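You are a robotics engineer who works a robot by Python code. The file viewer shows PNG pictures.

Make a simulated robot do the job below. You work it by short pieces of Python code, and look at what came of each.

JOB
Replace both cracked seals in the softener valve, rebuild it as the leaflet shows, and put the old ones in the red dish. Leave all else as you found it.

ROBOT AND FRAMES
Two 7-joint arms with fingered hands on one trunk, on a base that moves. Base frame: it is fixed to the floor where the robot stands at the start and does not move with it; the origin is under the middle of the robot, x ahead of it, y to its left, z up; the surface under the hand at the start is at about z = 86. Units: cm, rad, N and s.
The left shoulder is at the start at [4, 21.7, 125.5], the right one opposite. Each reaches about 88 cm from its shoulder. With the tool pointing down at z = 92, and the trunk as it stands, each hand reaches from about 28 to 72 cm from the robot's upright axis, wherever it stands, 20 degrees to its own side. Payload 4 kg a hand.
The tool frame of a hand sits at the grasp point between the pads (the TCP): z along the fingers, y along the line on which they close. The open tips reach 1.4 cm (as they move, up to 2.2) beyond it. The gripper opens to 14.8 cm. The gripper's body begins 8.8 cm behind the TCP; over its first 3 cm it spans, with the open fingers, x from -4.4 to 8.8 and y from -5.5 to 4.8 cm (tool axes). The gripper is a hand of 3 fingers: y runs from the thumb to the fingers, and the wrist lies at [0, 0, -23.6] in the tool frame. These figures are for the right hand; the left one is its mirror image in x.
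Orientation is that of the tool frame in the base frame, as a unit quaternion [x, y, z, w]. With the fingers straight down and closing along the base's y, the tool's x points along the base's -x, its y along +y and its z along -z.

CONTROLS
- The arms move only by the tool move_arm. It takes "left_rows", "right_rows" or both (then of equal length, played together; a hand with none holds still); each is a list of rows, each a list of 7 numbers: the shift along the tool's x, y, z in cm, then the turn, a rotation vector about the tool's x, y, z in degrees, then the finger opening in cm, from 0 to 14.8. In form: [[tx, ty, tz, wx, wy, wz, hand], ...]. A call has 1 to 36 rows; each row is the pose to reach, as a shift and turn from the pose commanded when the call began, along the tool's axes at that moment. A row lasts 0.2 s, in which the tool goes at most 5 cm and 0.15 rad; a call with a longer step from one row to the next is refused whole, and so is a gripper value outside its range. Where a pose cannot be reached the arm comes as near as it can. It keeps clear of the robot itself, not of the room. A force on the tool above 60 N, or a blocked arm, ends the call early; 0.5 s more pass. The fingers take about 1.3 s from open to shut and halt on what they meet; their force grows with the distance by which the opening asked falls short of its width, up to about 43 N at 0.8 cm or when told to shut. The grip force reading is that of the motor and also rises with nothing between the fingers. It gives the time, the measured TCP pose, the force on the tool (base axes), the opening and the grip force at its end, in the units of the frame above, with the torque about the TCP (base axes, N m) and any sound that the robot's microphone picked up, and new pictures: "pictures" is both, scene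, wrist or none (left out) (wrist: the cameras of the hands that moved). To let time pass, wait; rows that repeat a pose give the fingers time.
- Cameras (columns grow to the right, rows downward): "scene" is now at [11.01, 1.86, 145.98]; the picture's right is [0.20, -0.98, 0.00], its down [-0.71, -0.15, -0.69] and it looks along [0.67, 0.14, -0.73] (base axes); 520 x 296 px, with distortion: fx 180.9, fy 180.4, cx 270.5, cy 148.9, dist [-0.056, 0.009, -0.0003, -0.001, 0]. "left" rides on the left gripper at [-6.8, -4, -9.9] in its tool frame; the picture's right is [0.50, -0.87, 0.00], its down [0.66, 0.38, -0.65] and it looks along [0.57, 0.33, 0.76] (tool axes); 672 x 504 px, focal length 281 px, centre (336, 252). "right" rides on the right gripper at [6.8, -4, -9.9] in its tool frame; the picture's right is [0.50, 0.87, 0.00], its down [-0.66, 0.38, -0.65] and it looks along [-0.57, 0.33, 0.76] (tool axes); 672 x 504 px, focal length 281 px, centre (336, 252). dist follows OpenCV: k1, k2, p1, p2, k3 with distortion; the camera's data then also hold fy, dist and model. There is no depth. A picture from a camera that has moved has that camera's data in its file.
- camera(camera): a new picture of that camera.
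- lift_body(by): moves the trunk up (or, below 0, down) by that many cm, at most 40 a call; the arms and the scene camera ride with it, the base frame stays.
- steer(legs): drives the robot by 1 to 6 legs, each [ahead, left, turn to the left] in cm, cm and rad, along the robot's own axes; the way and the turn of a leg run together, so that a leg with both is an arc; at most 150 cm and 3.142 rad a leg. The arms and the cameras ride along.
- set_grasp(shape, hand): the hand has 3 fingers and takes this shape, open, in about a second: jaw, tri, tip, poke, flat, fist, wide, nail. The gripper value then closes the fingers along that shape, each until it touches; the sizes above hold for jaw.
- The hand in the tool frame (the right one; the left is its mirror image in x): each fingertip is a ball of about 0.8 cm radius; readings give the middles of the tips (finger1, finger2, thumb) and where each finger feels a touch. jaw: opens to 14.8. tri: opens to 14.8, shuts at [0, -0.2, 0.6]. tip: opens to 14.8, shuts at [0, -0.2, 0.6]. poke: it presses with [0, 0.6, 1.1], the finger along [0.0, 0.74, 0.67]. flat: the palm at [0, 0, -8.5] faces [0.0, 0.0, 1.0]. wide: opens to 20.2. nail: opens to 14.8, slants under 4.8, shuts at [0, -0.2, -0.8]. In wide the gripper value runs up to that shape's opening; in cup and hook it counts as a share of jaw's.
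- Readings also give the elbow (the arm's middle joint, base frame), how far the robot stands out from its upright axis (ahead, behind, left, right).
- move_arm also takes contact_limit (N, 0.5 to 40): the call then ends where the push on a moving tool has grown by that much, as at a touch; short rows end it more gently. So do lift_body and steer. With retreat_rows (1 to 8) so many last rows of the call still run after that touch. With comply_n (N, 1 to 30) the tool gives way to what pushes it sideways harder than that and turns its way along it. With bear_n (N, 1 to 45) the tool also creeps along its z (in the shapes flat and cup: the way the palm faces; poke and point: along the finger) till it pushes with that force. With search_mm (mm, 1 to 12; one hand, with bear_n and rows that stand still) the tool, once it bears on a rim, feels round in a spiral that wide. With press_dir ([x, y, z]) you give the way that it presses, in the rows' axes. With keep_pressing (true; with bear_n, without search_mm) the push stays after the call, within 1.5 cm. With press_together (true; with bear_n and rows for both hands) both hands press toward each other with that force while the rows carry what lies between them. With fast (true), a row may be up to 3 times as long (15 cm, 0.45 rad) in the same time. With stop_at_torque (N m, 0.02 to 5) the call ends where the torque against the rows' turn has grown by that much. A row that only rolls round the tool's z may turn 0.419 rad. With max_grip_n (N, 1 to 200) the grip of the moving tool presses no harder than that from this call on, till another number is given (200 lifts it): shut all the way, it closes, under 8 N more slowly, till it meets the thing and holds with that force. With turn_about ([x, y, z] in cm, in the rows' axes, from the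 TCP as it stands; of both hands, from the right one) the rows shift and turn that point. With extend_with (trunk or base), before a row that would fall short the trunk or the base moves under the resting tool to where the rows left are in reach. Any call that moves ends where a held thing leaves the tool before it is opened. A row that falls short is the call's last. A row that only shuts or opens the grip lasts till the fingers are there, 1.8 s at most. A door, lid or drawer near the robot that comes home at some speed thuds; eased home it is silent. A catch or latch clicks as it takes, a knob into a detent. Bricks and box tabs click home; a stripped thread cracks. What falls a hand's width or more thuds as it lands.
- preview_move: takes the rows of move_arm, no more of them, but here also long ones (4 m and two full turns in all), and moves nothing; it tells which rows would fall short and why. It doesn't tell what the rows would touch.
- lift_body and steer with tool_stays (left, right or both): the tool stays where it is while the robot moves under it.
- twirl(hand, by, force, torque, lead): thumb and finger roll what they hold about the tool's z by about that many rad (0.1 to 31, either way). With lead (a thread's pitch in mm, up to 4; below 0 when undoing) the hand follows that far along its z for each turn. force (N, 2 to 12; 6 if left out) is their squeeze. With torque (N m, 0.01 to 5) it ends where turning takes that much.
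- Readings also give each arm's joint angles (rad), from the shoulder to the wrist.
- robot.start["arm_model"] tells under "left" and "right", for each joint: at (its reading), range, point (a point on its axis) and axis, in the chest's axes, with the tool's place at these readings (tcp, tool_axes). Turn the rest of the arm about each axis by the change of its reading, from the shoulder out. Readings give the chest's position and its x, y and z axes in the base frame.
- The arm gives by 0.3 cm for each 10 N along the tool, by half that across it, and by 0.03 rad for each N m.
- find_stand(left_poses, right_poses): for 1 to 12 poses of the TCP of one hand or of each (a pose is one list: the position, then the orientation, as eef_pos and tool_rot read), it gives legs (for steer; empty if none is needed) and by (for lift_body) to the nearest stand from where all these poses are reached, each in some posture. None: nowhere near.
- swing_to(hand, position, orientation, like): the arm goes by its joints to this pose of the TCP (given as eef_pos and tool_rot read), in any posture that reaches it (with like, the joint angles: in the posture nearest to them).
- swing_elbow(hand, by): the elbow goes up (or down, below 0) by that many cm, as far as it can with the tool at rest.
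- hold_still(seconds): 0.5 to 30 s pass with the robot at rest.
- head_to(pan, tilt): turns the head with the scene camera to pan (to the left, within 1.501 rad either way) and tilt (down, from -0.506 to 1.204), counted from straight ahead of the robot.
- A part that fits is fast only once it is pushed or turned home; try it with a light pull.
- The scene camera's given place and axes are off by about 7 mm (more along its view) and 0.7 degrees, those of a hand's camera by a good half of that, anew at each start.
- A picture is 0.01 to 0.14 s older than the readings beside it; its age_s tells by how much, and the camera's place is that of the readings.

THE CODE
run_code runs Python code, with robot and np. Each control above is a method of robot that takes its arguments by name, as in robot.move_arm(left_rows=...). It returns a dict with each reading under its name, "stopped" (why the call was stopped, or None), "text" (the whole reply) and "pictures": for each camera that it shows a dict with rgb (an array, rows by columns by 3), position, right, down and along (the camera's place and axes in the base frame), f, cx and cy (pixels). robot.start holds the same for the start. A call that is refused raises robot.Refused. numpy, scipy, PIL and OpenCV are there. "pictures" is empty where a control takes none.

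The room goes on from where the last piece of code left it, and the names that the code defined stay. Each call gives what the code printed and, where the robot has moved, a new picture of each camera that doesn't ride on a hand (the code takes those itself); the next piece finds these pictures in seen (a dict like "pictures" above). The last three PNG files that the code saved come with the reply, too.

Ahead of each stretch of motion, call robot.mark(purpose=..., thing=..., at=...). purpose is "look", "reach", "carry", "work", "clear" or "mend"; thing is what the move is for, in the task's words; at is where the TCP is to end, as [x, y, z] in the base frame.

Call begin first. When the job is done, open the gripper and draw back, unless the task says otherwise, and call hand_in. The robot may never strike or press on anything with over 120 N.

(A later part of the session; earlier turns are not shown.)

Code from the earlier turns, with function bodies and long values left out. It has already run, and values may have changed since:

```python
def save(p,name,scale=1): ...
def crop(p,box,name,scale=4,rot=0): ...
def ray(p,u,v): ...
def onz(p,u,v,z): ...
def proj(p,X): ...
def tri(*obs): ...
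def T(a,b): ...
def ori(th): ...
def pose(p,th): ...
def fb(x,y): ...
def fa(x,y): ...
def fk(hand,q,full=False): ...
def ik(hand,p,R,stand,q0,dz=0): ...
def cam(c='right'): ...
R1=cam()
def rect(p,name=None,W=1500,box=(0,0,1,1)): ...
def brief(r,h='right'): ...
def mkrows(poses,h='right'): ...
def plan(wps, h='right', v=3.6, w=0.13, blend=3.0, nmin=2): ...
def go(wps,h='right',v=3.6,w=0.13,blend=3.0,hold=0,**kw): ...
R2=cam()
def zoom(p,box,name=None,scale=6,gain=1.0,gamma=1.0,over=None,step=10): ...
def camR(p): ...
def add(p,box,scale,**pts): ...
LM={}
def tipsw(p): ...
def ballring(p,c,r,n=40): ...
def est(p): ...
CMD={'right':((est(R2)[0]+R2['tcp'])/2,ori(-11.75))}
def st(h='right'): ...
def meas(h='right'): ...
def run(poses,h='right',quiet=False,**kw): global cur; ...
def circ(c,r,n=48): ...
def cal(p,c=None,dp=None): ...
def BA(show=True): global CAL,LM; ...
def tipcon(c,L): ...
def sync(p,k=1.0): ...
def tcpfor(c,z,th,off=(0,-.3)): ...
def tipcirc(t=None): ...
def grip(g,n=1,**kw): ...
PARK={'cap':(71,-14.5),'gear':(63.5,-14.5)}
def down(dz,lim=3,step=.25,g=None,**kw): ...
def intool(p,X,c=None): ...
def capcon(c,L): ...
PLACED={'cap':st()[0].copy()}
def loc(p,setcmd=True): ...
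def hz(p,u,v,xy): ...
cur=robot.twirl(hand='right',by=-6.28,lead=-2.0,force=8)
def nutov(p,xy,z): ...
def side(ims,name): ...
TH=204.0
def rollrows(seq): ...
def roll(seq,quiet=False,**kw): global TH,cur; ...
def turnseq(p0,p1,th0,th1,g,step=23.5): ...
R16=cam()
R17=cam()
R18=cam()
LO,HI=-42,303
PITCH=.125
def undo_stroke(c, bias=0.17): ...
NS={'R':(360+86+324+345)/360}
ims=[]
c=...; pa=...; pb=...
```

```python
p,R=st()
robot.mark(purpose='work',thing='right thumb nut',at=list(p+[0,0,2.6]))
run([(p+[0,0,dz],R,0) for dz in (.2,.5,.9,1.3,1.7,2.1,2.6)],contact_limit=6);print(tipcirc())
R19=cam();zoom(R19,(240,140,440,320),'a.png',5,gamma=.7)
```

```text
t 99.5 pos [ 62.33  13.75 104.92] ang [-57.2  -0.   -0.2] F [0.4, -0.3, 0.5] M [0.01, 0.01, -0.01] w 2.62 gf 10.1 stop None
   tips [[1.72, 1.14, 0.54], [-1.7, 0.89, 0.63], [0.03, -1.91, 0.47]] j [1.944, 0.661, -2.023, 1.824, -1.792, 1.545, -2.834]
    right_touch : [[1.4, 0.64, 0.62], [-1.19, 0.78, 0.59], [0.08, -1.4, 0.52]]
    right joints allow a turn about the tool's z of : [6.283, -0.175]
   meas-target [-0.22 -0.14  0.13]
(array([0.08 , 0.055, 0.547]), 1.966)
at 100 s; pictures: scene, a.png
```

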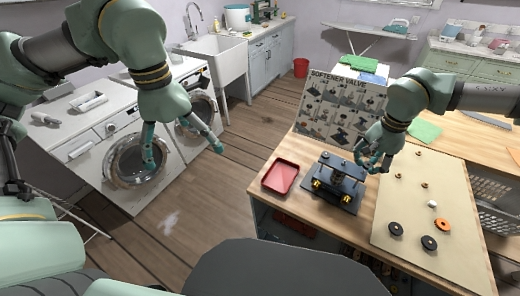

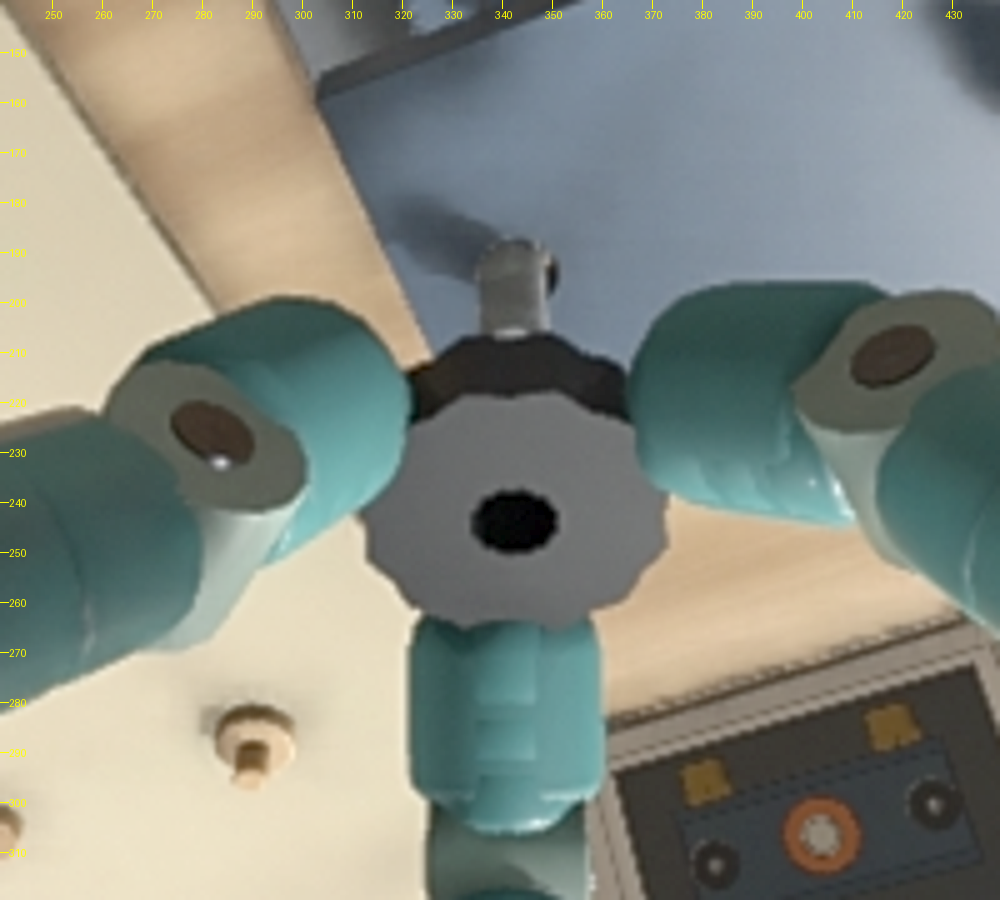

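```python
PARK['nutR']=(71,-6.5)
t=tcpfor(PARK['nutR'],88.1,131,(.08,.05))
robot.mark(purpose='carry',thing='right thumb nut',at=list(t))
go([((66,4,105.5),240,0),(t+[0,0,6],150,0),(t+[0,0,.9],131,0)],blend=7,v=3.6,w=.3,fast=True,hold=1);TH=131
R20=cam();print(sync(R20,.7))
down(1.4,2.5)
R21=cam();print(est(R21)[0])
save(R20,'a.png',2);zoom(R21,(240,140,440,320),'b.png',5,gamma=.7)
```

```text
t 103.0 pos [70.82 -6.73 89.08] ang [ 1.31e+02 -2.00e-01 -1.00e-01] F [-0.6, -0.9, -0.8] M [0.0, -0.01, 0.03] w 2.58 gf 10.6 stop None
   tips [[1.78, 0.98, 0.66], [-1.68, 0.82, 0.43], [0.03, -1.91, 0.47]] j [1.513, 0.972, -1.909, 1.422, -1.95, 1.393, -0.391]
    right_touch : [[1.43, 0.73, 0.59], [-1.19, 0.73, 0.53], [0.06, -1.48, 0.51]]
    right joints allow a turn about the tool's z of : [3.491, -2.618]
   meas-target [-0.17 -0.32  0.08]
[70.91054611 -6.74989119 89.04000498]
t 104.7 pos [70.94 -6.52 88.38] ang [131.   -0.2  -0.2] F [0.2, -0.1, 0.4] M [-0.01, 0.03, 0.03] w 2.68 gf 13.1 stop stopped in row 6 (right hand): the force on the tool changed by as much as was asked; the commanded pose now lies on the row's line, as far along as the tool got
   tips [[1.78, 0.98, 0.66], [-1.58, 0.96, 0.55], [0.03, -1.91, 0.47]] j [1.497, 0.965, -1.908, 1.412, -1.95, 1.382, -0.387]
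    right_touch : [[1.44, 0.71, 0.51], [-1.2, 0.75, 0.51], [0.05, -1.48, 0.5]]
    right joints allow a turn about the tool's z of : [3.491, -2.618]
    stopped in row 6 (right hand) : the force on the tool changed by as much as was asked; the commanded pose now lies on the row's line, as far along as the tool got
   meas-target [0.01 0.13 0.75]
[70.87261183 -6.5903509  88.32607818]
at 105 s; pictures: scene, a.png, b.png
```

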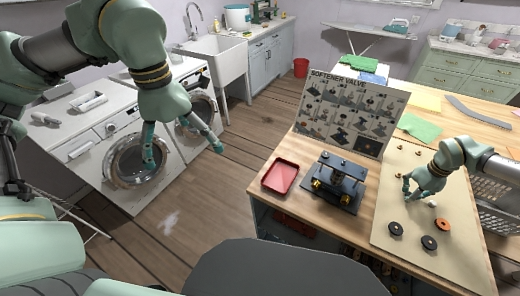

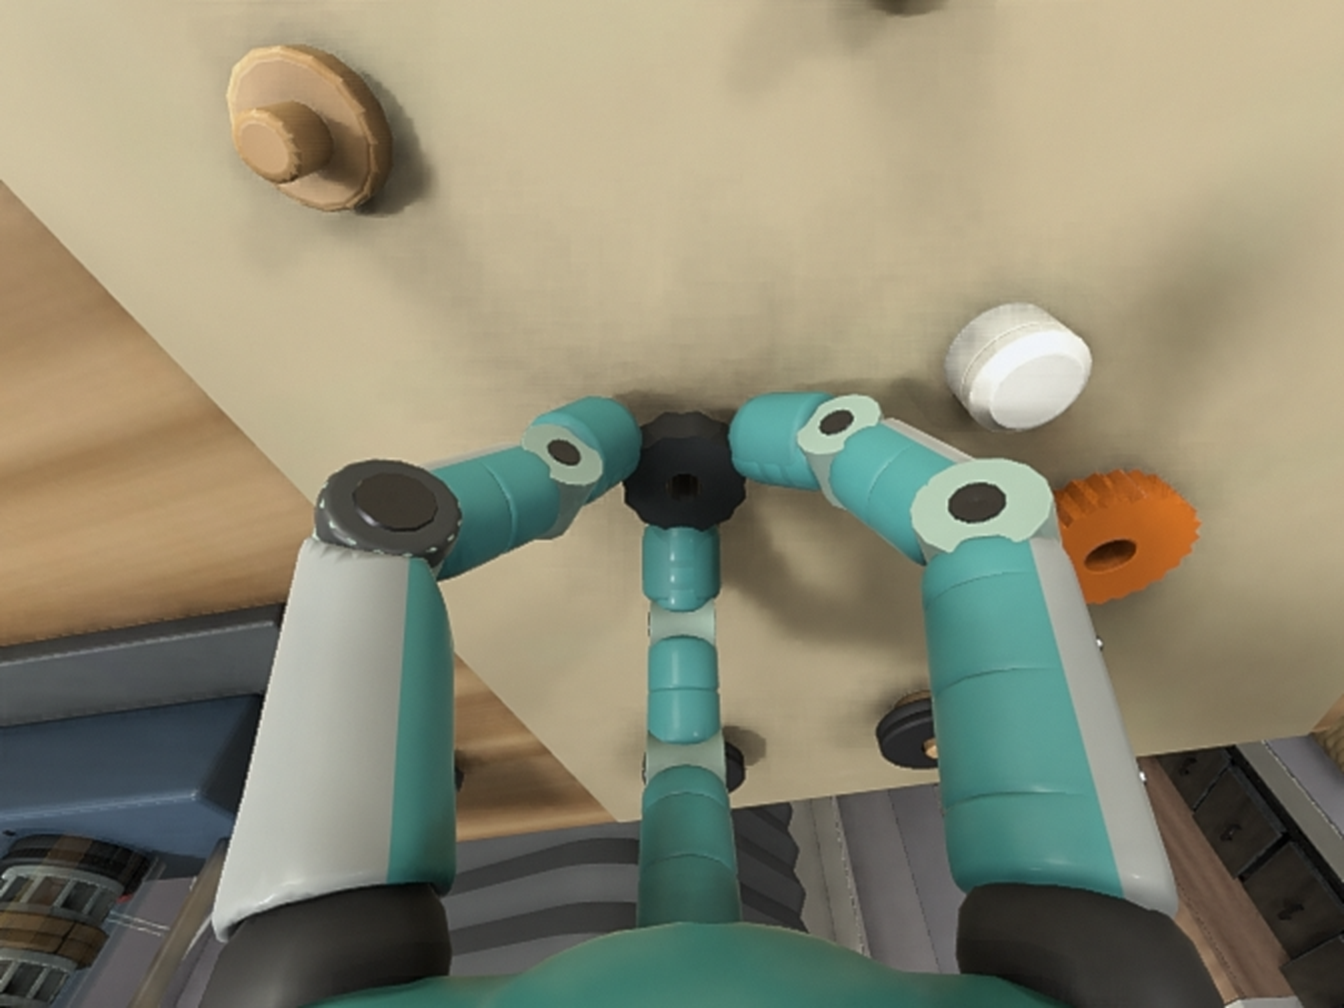

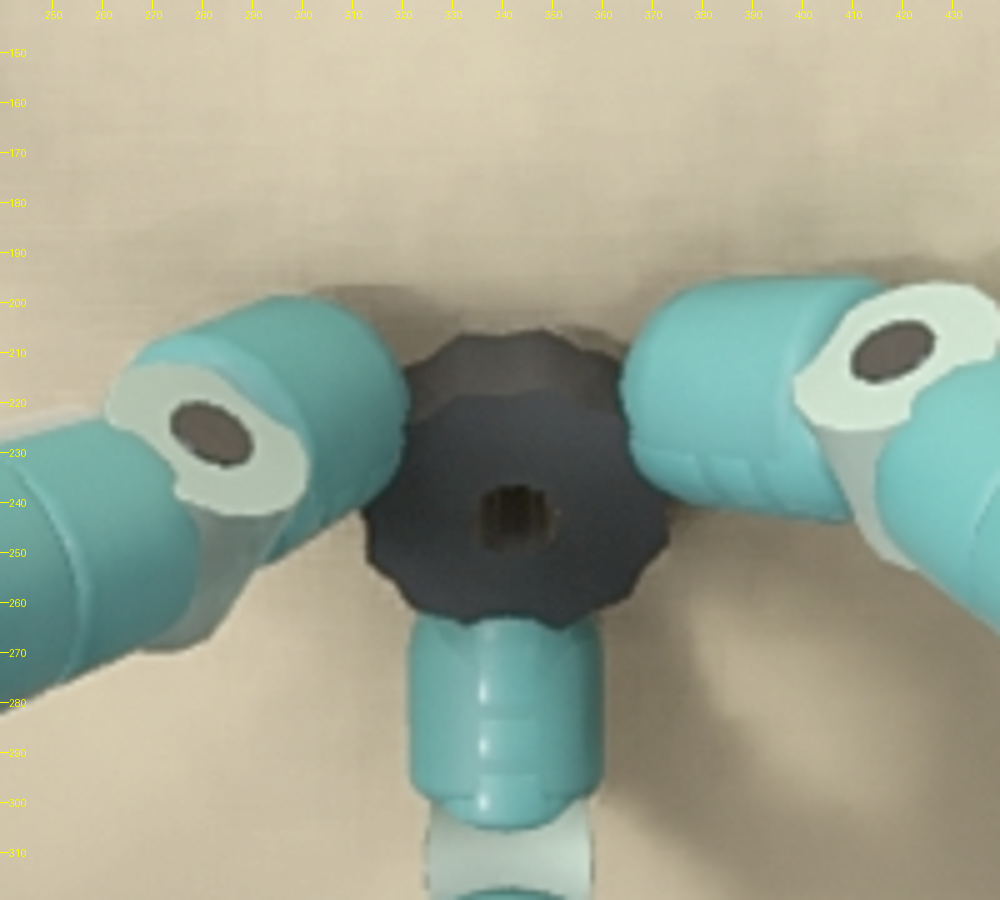

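```python
sync(R21,.5);PLACED['nutR']=st()[0].copy()
p,R=st()
robot.mark(purpose='clear',thing='right thumb nut',at=list(p+[0,0,5]))
grip(4.0,quiet=True)
t=np.r_[LM['sL'][:2],104.3]
robot.mark(purpose='reach',thing='left thumb nut',at=list(np.r_[LM['sL'][:2],101.72]))
go([(p+[0,0,4],131,4.0),((67,8,107),50,4.2),(t+[0,0,2.5],-36,4.2),(t,-42,4.2)],blend=5,v=3.8,w=.3,fast=True,hold=2);TH=-42
R22=cam();print(sync(R22))
zoom(R22,(100,60,500,360),'a.png',3,over=[proj(cal(R22),np.array(list(LM.values())))])
```

```text
t 109.9 pos [ 64.01  26.63 104.44] ang [-41.8   0.   -0.1] F [0.3, -0.6, -0.1] M [0.01, -0.01, 0.02] w 4.3 gf 0.0 stop None
   tips [[2.57, 1.47, 0.56], [-2.46, 1.32, 0.51], [-0.08, -2.77, 0.53]] j [1.543, 0.36, -1.438, 1.497, -2.316, 2.086, 2.995]
    left_mean force : [-0.08, -0.15, -0.04]
    right_mean force : [0.07, -0.1, -0.03]
    right joints allow a turn about the tool's z of : [0.349, -6.109]
   meas-target [-0.02  0.16  0.14]
[ 63.99665596  26.69666622 104.40656975]
at 110 s; pictures: scene, a.png
```

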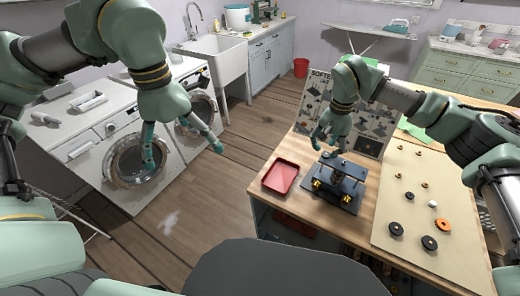

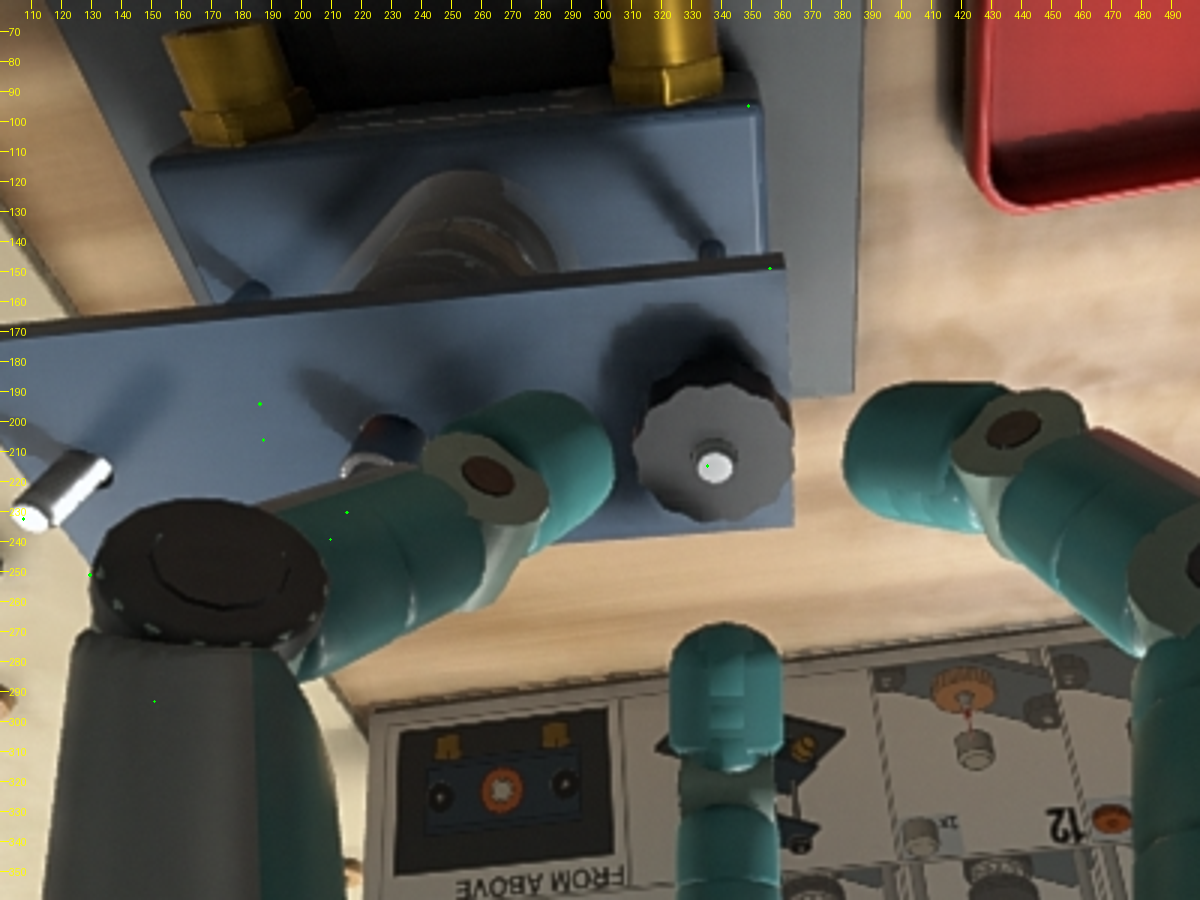

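```python
add(R22,(100,60),3,sL=(714,467),sR=(31,518),pFL=(784,267),kFL=(760,108),pBL=(794,526),bBL=(853,394))
add(R2,(210,0),5,pBL=(926,1129));add(R1,(200,0),5,pBL=(537,1057))
BA()
print(cal(R22)['T'][0])
```

```text
cal [ 0.1265 -0.4031 -0.0352 -0.0015  0.0018  0.0055 -0.0055] sd [0.048  0.0348 0.2985 0.0015 0.0013 0.0014 0.0025] rms px 0.3109791248196688
dp [[-0.11, -0.04, -0.07], [-0.04, 0.0, 0.03], [-0.02, 0.0, 0.0], [-0.0, 0.01, 0.02], [0.01, -0.02, 0.01], [0.02, 0.13, 0.03], [0.07, -0.04, -0.01], [-0.02, -0.02, -0.02], [0.0, 0.12, -0.01], [0.03, -0.01, 0.05], [0.05, 0.0, 0.0], [-0.02, 0.01, -0.02], [-0.03, -0.1, -0.01]]
bBR [68.75  8.49 87.24] [[-0.1, 0.1], [-0.5, 0.2], [0.3, -0.3], [-0.0, -0.2], [-0.0, -0.2], [0.4, -1.0], [0.2, -0.2], [0.3, 0.3]]
bFL [57.73 31.77 87.32] [[0.0, -0.1], [0.2, -0.0], [-0.1, 0.3], [0.0, -0.0], [-0.1, -0.1], [-0.1, 0.1]]
bFR [55.07 10.18 87.1 ] [[-0.3, -0.1], [0.0, -0.3], [0.1, 0.2]]
cap [ 63.24  20.15 103.26] [[-0.5, -0.3], [0.2, -0.6], [0.6, -0.3], [0.3, 0.7], [-0.3, -0.0]]
kBR [65.68 12.01 91.25] [[-0.2, -0.1], [-0.4, 0.1], [-0.4, -0.0], [-0.0, 0.2]]
kFL [60.82 28.35 91.23] [[-0.0, 0.4], [0.4, -0.4], [0.3, -0.2], [-0.1, -0.1], [-0.6, 0.9], [-0.3, -0.5]]
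nA [55.54 -1.86 88.9 ] [[-0.3, 0.2], [-0.1, 0.0]]
nB [ 55.17 -11.9   88.86] [[-0.4, 0.3], [-0.1, 0.0]]
pBL [ 66.99  27.6  100.11] [[-0.1, -0.2], [0.0, 0.0], [-0.2, 0.5]]
pBR [ 65.05  12.14 100.13] [[0.2, 0.1], [-0.2, -0.1], [-0.3, 0.4], [0.1, 0.1], [0.0, -0.2]]
pFL [ 61.48  28.23 100.12] [[0.3, -0.1], [0.5, 0.7], [-0.2, -0.1], [0.0, 0.2], [0.1, -1.3], [-0.0, 0.2], [-0.2, 0.2]]
pFR [ 59.57  12.86 100.11] [[0.0, -0.3], [0.1, -0.1], [0.9, -0.3], [-0.9, 0.5], [-0.2, -0.2], [-0.5, 0.1]]
peg1 [79.49 -2.82 88.87] [[-0.0, 0.5], [0.1, 0.3], [-0.2, -0.2]]
peg2 [ 79.23 -12.66  88.72] [[0.2, 0.1], [0.1, -0.1]]
sL [ 64.04  26.48 101.89] [[-0.5, -0.4], [-0.1, 0.2], [0.1, -0.0], [-0.3, -0.0], [0.3, 0.1], [0.2, 0.1], [-0.1, -0.1], [0.3, 0.7], [-0.3, -0.4], [0.2, -0.0]]
sR [ 62.48  13.85 101.89] [[0.2, -0.0], [-0.0, -0.1], [-0.1, 0.0], [-0.2, -0.2], [0.0, 0.4], [0.4, -0.2], [0.2, -0.1], [0.3, 0.1], [0.0, 0.2]]
stub [ 63.28  20.13 102.43] [[0.4, -0.1], [-0.3, -0.2], [0.4, -0.1], [0.3, -0.1], [0.2, 0.5]]
[ 63.95784458  26.66143513 104.36419495]
at 110 s; pictures: none, as the robot has not moved
```

```python
CMD['right']=(cal(R22)['T'][0].copy(),ori(TH))
LO,HI=-40,312
c=np.r_[LM['sL'][:2]+[.03,.02],101.7]
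go([(c,TH,3.7)],v=2.0,quiet=True)
pa=cam()
robot.mark(purpose='work',thing='left thumb nut',at=list(c+[0,0,.5]))
c2=c+[0,0,PITCH*(HI-TH)/360];e=c2+[0,0,.15]
roll([(c,TH,0)]+turnseq(c,e,TH,HI,0)+[(e,HI,0)]*2,max_grip_n=16);print(tipcirc())
pb=cam();c=c2;NS['L']=354/360
side([zoom(p,(300,200,385,280),None,6,gamma=.7) for p in (pa,pb)],'a.png')
```

```text
t 116.4 pos [ 64.11  26.42 101.77] ang [-48.1   0.2  -0.2] F [2.1, -0.8, -2.2] M [0.04, 0.0, -0.03] w 2.34 gf 16.1 stop None
   tips [[1.82, 1.03, 0.64], [-1.6, 1.0, 0.53], [-0.02, -1.88, 0.61]] j [1.834, 0.318, -2.004, 1.506, -1.716, 1.485, -2.948]
    left_mean force : [0.08, 0.06, 0.18]
    right_mean force : [2.02, -0.61, -1.77]
    right_touch : [[1.52, 0.78, 0.61], [-1.07, 0.7, 0.51], [0.14, -1.58, 0.55]]
    right joints allow a turn about the tool's z of : [6.283, 0.0]
(array([0.118, 0.069, 0.593]), 1.954)
at 116 s; pictures: scene, a.png
```

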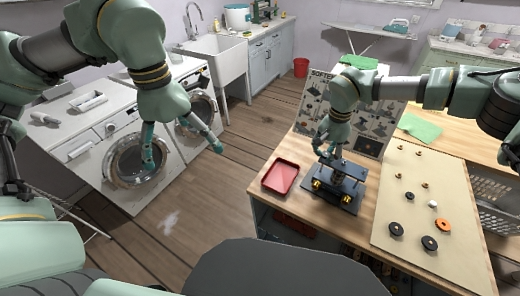

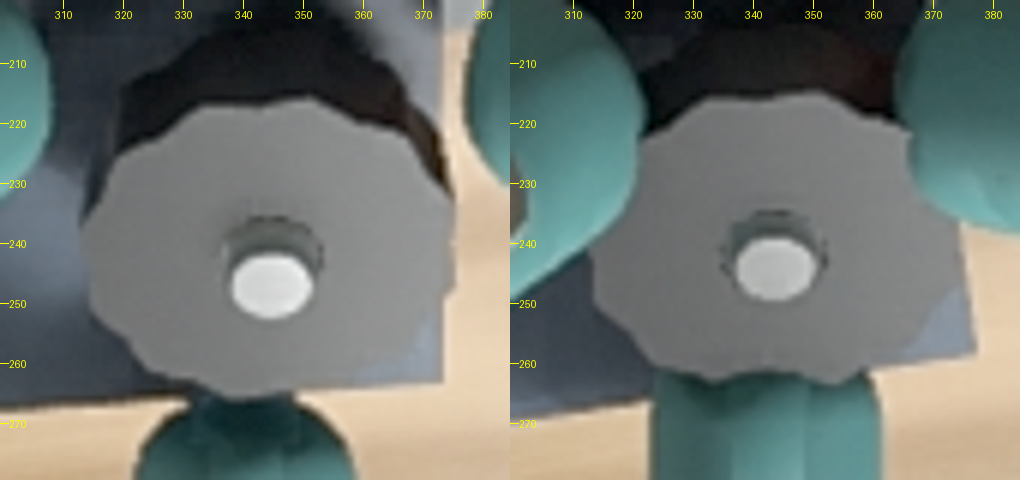

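```python
HI=308;ims=[]
for i in range(4):
    c,pa,pb=undo_stroke(c,.2);NS['L']+=(HI-LO)/360;ims.append(pb)
    if cur['stopped'] or (i>=1 and cur['right_mean force'][2]>-1.1): break
print(NS,c)
side([zoom(p,(300,200,385,280),None,4.4,gamma=.7) for p in ims],'a.png')
```

```text
t 125.8 z [64.17, 26.26, 101.85] meanF [0.89, 0.4, -2.12] M [0.01, 0.0, -0.08] w 2.4 (array([0.246, 0.041, 0.597]), 1.919) None None j7 -2.883
t 135.0 z [64.12, 26.4, 101.98] meanF [-1.75, 0.1, -3.18] M [0.04, -0.01, -0.04] w 2.44 (array([0.225, 0.046, 0.537]), 1.947) None None j7 -2.88
t 144.7 z [64.11, 26.4, 101.99] meanF [-2.02, 0.26, -2.7] M [0.01, 0.02, -0.02] w 2.44 (array([ 0.012, -0.041,  0.537]), 1.989) None None j7 -2.889
t 154.6 z [64.09, 26.41, 102.5] meanF [0.78, 0.26, 0.15] M [0.0, -0.02, -0.02] w 2.42 (array([ 0.237, -0.085,  0.633]), 1.934) None None j7 -2.883
{'R': 4.055555555555555, 'L': 4.85} [ 64.069935    26.49688565 102.30625   ]
at 155 s; pictures: scene, a.png
```

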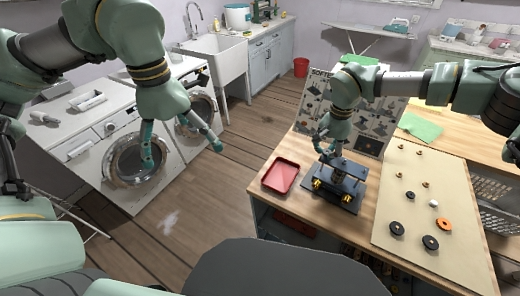

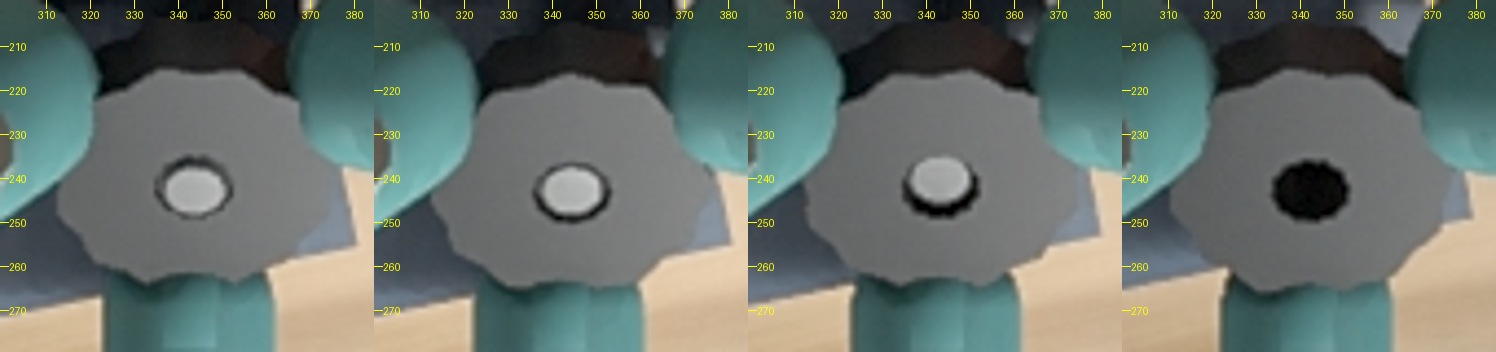

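```python
p,R=st()
run([(p+[0,0,dz],R,0) for dz in (.3,.8,1.3,1.8,2.3)],contact_limit=6,quiet=True);print(cur['stopped'],tipcirc())
assert not cur['stopped']
PARK['nutL']=(71,1)
t=tcpfor(PARK['nutL'],88.3,140,(.1,0))
robot.mark(purpose='carry',thing='left thumb nut',at=list(t))
go([((66,23,106.5),285,0),((70,6,105),190,0),(t+[0,0,6],150,0),(t+[0,0,.9],140,0)],blend=5,v=3.6,w=.3,fast=True,hold=1);TH=140
R23=cam();print(sync(R23,.7))
down(1.4,2.5)
R24=cam();print(est(R24)[0])
save(R23,'a.png',2)
```

```text
None (array([ 0.161, -0.036,  0.577]), 1.973)
t 159.4 pos [70.76  0.73 89.13] ang [ 1.401e+02 -2.000e-01 -1.000e-01] F [-0.1, 1.0, -0.5] M [0.03, -0.04, 0.03] w 2.46 gf 16.3 stop None
   tips [[1.87, 0.95, 0.65], [-1.56, 0.93, 0.43], [0.05, -1.99, 0.54]] j [1.573, 0.829, -1.991, 1.45, -1.906, 1.36, -0.379]
    right_touch : [[1.41, 0.56, 0.62], [-1.08, 0.58, 0.51], [0.11, -1.58, 0.47]]
    right joints allow a turn about the tool's z of : [3.491, -2.618]
   meas-target [-0.16 -0.33 -0.07]
[70.82104362  0.74191523 89.08653894]
t 161.0 pos [70.96  0.78 88.38] ang [ 1.401e+02 -2.000e-01 -1.000e-01] F [-0.1, 0.1, 1.2] M [0.01, 0.03, -0.03] w 2.45 gf 16.2 stop stopped in row 6 (right hand): the force on the tool changed by as much as was asked; the commanded pose now lies on the row's line, as far along as the tool got
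   tips [[1.87, 0.95, 0.65], [-1.6, 0.92, 0.67], [0.05, -1.99, 0.54]] j [1.555, 0.824, -1.988, 1.436, -1.906, 1.347, -0.38]
    right_touch : [[1.35, 0.64, 0.56], [-1.14, 0.58, 0.5], [0.17, -1.54, 0.56]]
    right joints allow a turn about the tool's z of : [3.491, -2.618]
    stopped in row 6 (right hand) : the force on the tool changed by as much as was asked; the commanded pose now lies on the row's line, as far along as the tool got
   meas-target [ 0.11 -0.06  0.66]
[71.09306502  0.7481723  88.30689609]
at 161 s; pictures: scene, a.png
```

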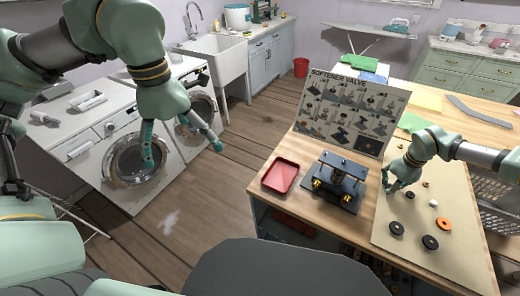

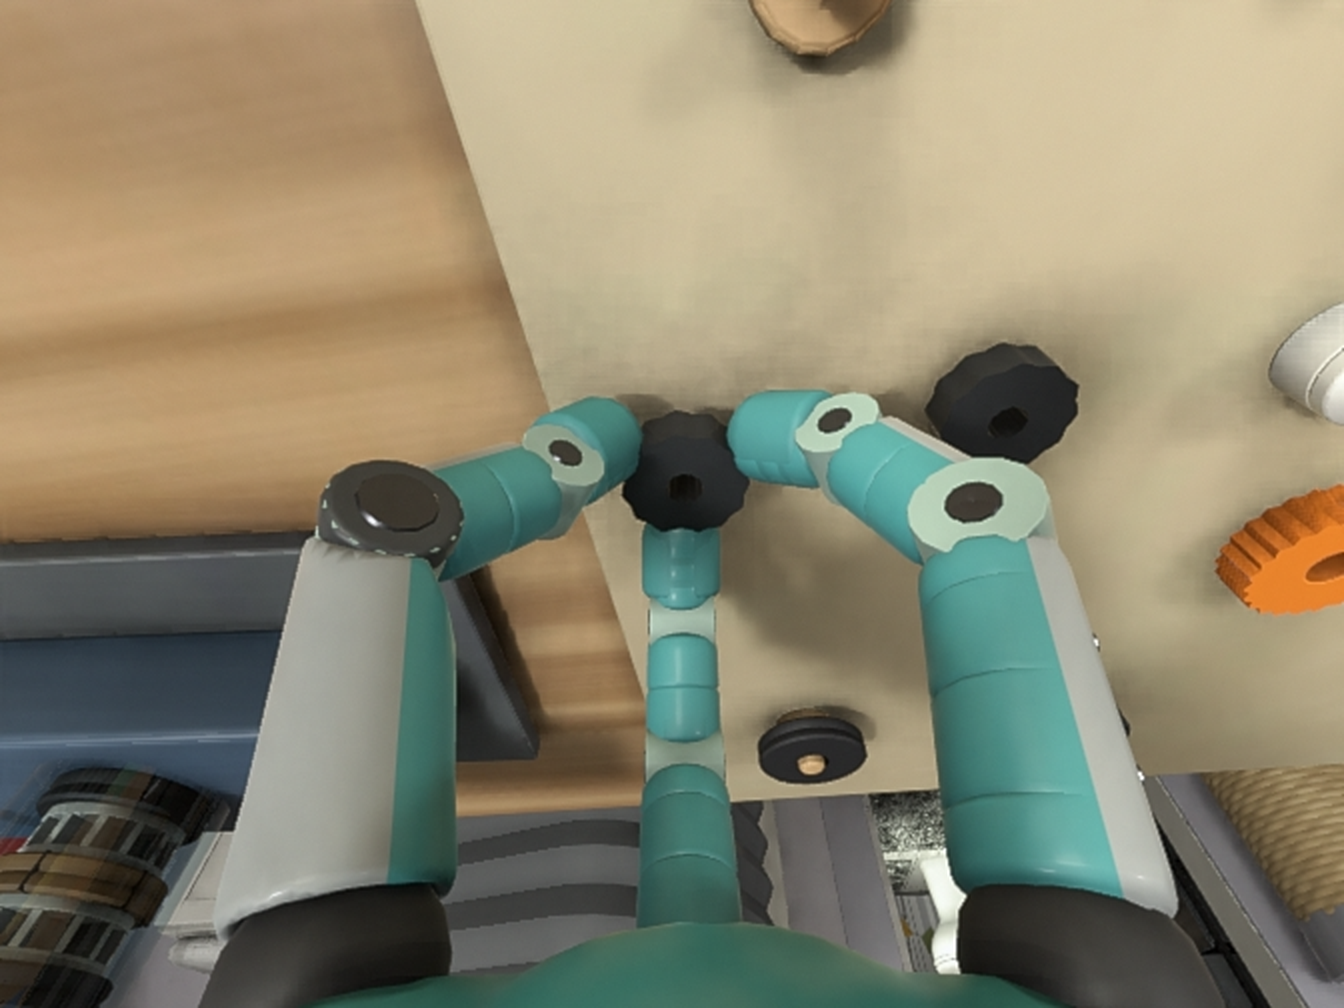

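```python
sync(R24,.5);PLACED['nutL']=st()[0].copy()
p,R=st()
ROD=(LM['stub'][:2]*2+LM['sR'][:2]+LM['sL'][:2])/4;print(ROD)
robot.mark(purpose='clear',thing='left thumb nut',at=list(p+[0,0,5]))
grip(4.0,quiet=True)
t=tcpfor(ROD,103.5,83,(0,-1.15))
robot.mark(purpose='reach',thing='valve cover',at=list(tcpfor(ROD,100.38,83,(0,-1.15))))
go([(p+[0,0,5],140,4.2),((67,7,107),112,8),(t+[0,0,3.5],85,10.2),(t,83,10.2)],blend=5,v=3.8,w=.14,hold=1);TH=83
R25=cam();print(sync(R25))
zoom(R25,(0,0,672,504),'a.png',2,over=[proj(cal(R25),np.array(list(LM.values())))],step=20)
```

```text
[63.27211685 20.14849266]
t 166.6 pos [ 62.34  20.56 103.46] ang [83.   0.2 -0.2] F [0.5, -0.4, -1.0] M [0.0, 0.0, -0.01] w 9.89 gf 0.0 stop None
   tips [[4.94, 2.9, 0.55], [-4.99, 2.87, 0.64], [0.02, -5.74, 0.61]] j [1.751, 0.531, -1.772, 1.721, -1.967, 1.735, 1.023]
    right joints allow a turn about the tool's z of : [2.443, -4.014]
   meas-target [ 0.21  0.27 -0.04]
[ 62.32569851  20.4645003  103.44908034]
at 167 s; pictures: scene, a.png
```

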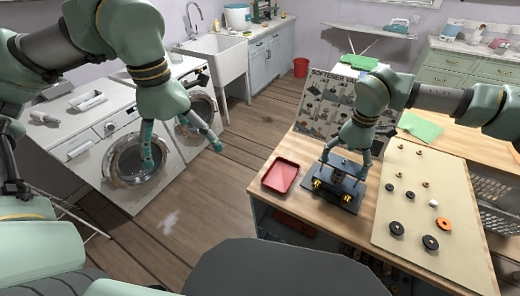

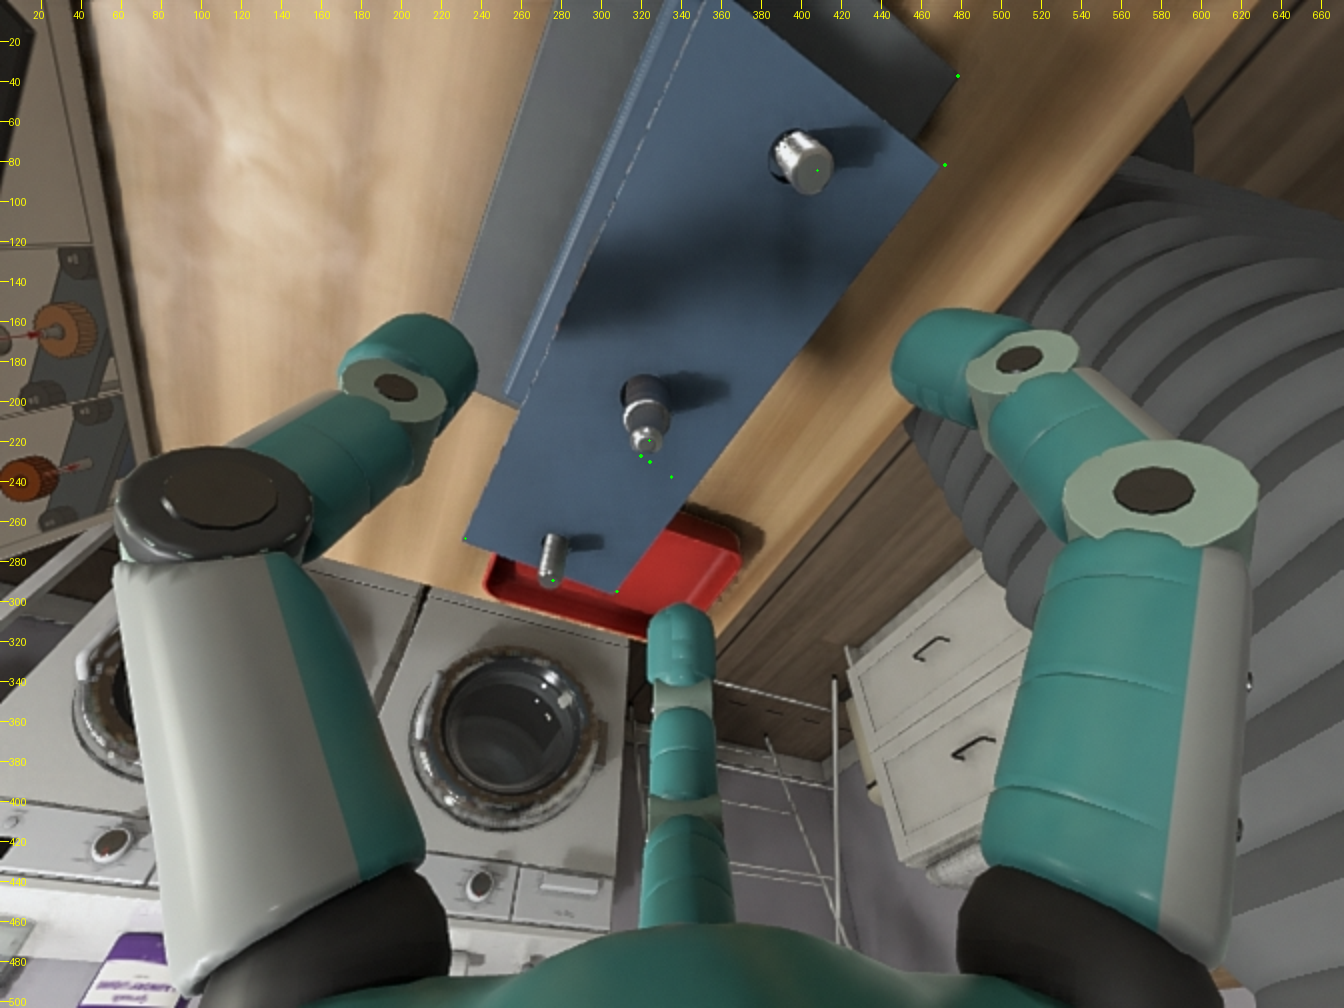

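```python
add(R25,(0,0),2,sR=(812,173),sL=(551,581),stub=(646,442),pFR=(939,169),pBL=(463,540),pFL=(614,594),bFR=(956,76))
loc(R25)
t=tcpfor(ROD,100.38,83,(0,-1.15))
go([(t,83,9.8)],v=2.0)
R26=cam()
grip(0,max_grip_n=20)
R27=cam();print(est(R27)[0])
zoom(R27,(140,0,540,400),'a.png',3,over=[proj(cal(R27),np.array(list(LM.values())))],step=20)
```

```text
loc [ 62.25  20.29 103.42] [82.98  0.17 -0.23] res [-0.   0.3 -0.4  0.4 -0.1  0.2  0.5 -0.7  0.1 -0.1  0.3 -0.8 -0.3  0.6]
t 167.8 pos [ 61.98  20.31 100.37] ang [83.   0.1 -0.2] F [0.3, 0.1, -0.2] M [0.0, 0.02, 0.04] w 10.04 gf 0.0 stop None
   tips [[4.94, 2.9, 0.55], [-4.99, 2.87, 0.64], [0.02, -5.74, 0.61]] j [1.71, 0.531, -1.808, 1.731, -1.981, 1.665, 1.065]
    right joints allow a turn about the tool's z of : [2.443, -4.014]
   meas-target [-0.15  0.02 -0.01]
t 169.6 pos [ 62.03  20.28 100.27] ang [83.   0.2 -0.3] F [-0.2, -0.4, 0.9] M [0.01, -0.02, 0.02] w 7.0 gf 20.4 stop None
   tips [[3.17, 2.13, 0.54], [-3.19, 2.15, 0.5], [-0.07, -4.69, 0.58]] j [1.709, 0.529, -1.808, 1.73, -1.981, 1.665, 1.066]
    left_mean force : [0.1, 0.12, -0.07]
    right_mean force : [-0.18, 0.08, -0.2]
    right_touch : [[3.17, 1.52, 0.55], [-3.17, 1.48, 0.59], [0.02, -4.12, 0.62]]
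    right joints allow a turn about the tool's z of : [2.443, -4.014]
   meas-target [-0.1  -0.01 -0.11]
[ 62.05857272  20.25782941 100.17721173]
at 170 s; pictures: scene, a.png
```

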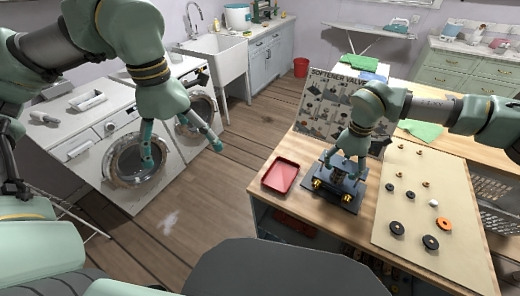

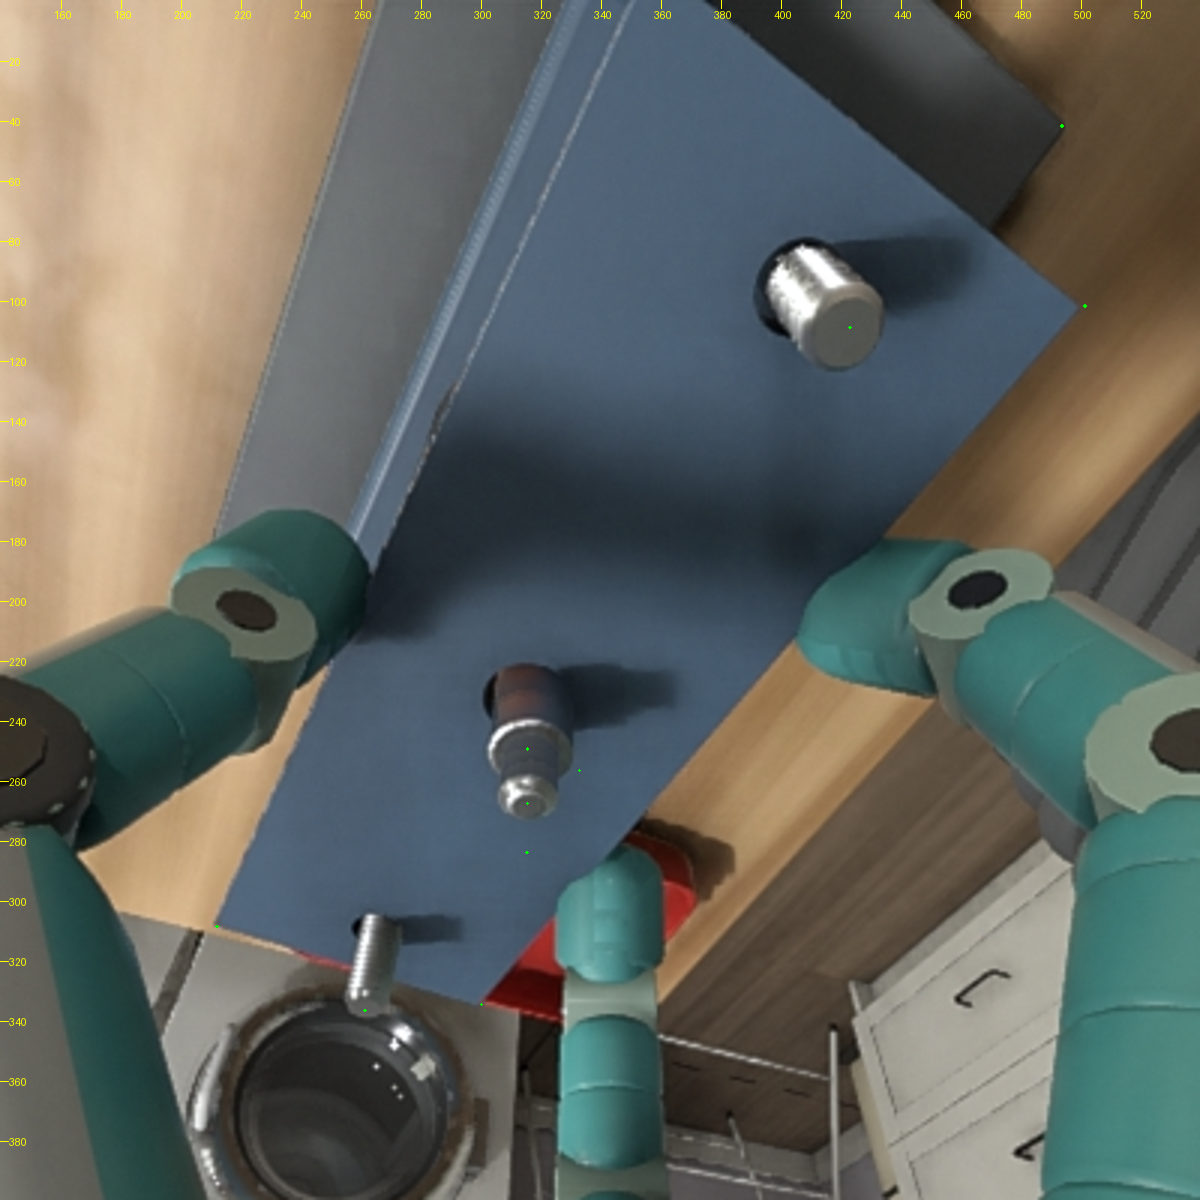

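```python
add(R27,(140,0),3,sR=(842,332),sL=(366,1005),stub=(527,802),pFR=(1080,308),pBL=(215,929),pFL=(481,1003),bFR=(1064,127))
loc(R27,False)
p,R=st()
robot.mark(purpose='work',thing='valve cover',at=list(p+[0,0,12.8]))
zs=[.25,.6]+list(np.arange(1.1,12.9,.5))
run([(p+[0,0,dz],R,0) for dz in zs],contact_limit=9)
R28=cam();print(est(R28)[0])
zoom(R28,(140,0,540,400),'a.png',3,step=20);S2=cam('scene');zoom(S2,(280,90,420,230),'b.png',7)
```

```text
loc [ 62.05  20.21 100.23] [83.07  0.14 -0.2 ] res [ 0.8 -0.4 -0.5  1.1 -0.5  0.4 -0.1  0.2  0.9 -1.3 -0.   0.1 -1.1 -0.1]
t 175.2 pos [ 61.99  20.35 113.03] ang [83.   0.2 -0.2] F [-0.1, 0.2, -1.6] M [0.02, 0.02, 0.03] w 6.1 gf 20.4 stop None
   tips [[1.79, 1.48, 0.34], [-1.81, 1.45, 0.3], [0.07, -4.83, 0.66]] j [1.948, 0.515, -1.761, 1.665, -1.843, 1.873, 0.908]
    right_touch : [[1.79, 1.06, 0.27], [-1.76, 1.12, 0.33], [0.02, -4.61, 0.59]]
    right joints allow a turn about the tool's z of : [2.618, -3.84]
   meas-target [-0.14  0.06  0.05]
[ 61.92878854  20.42276599 112.79165053]
at 175 s; pictures: scene, a.png, b.png
```

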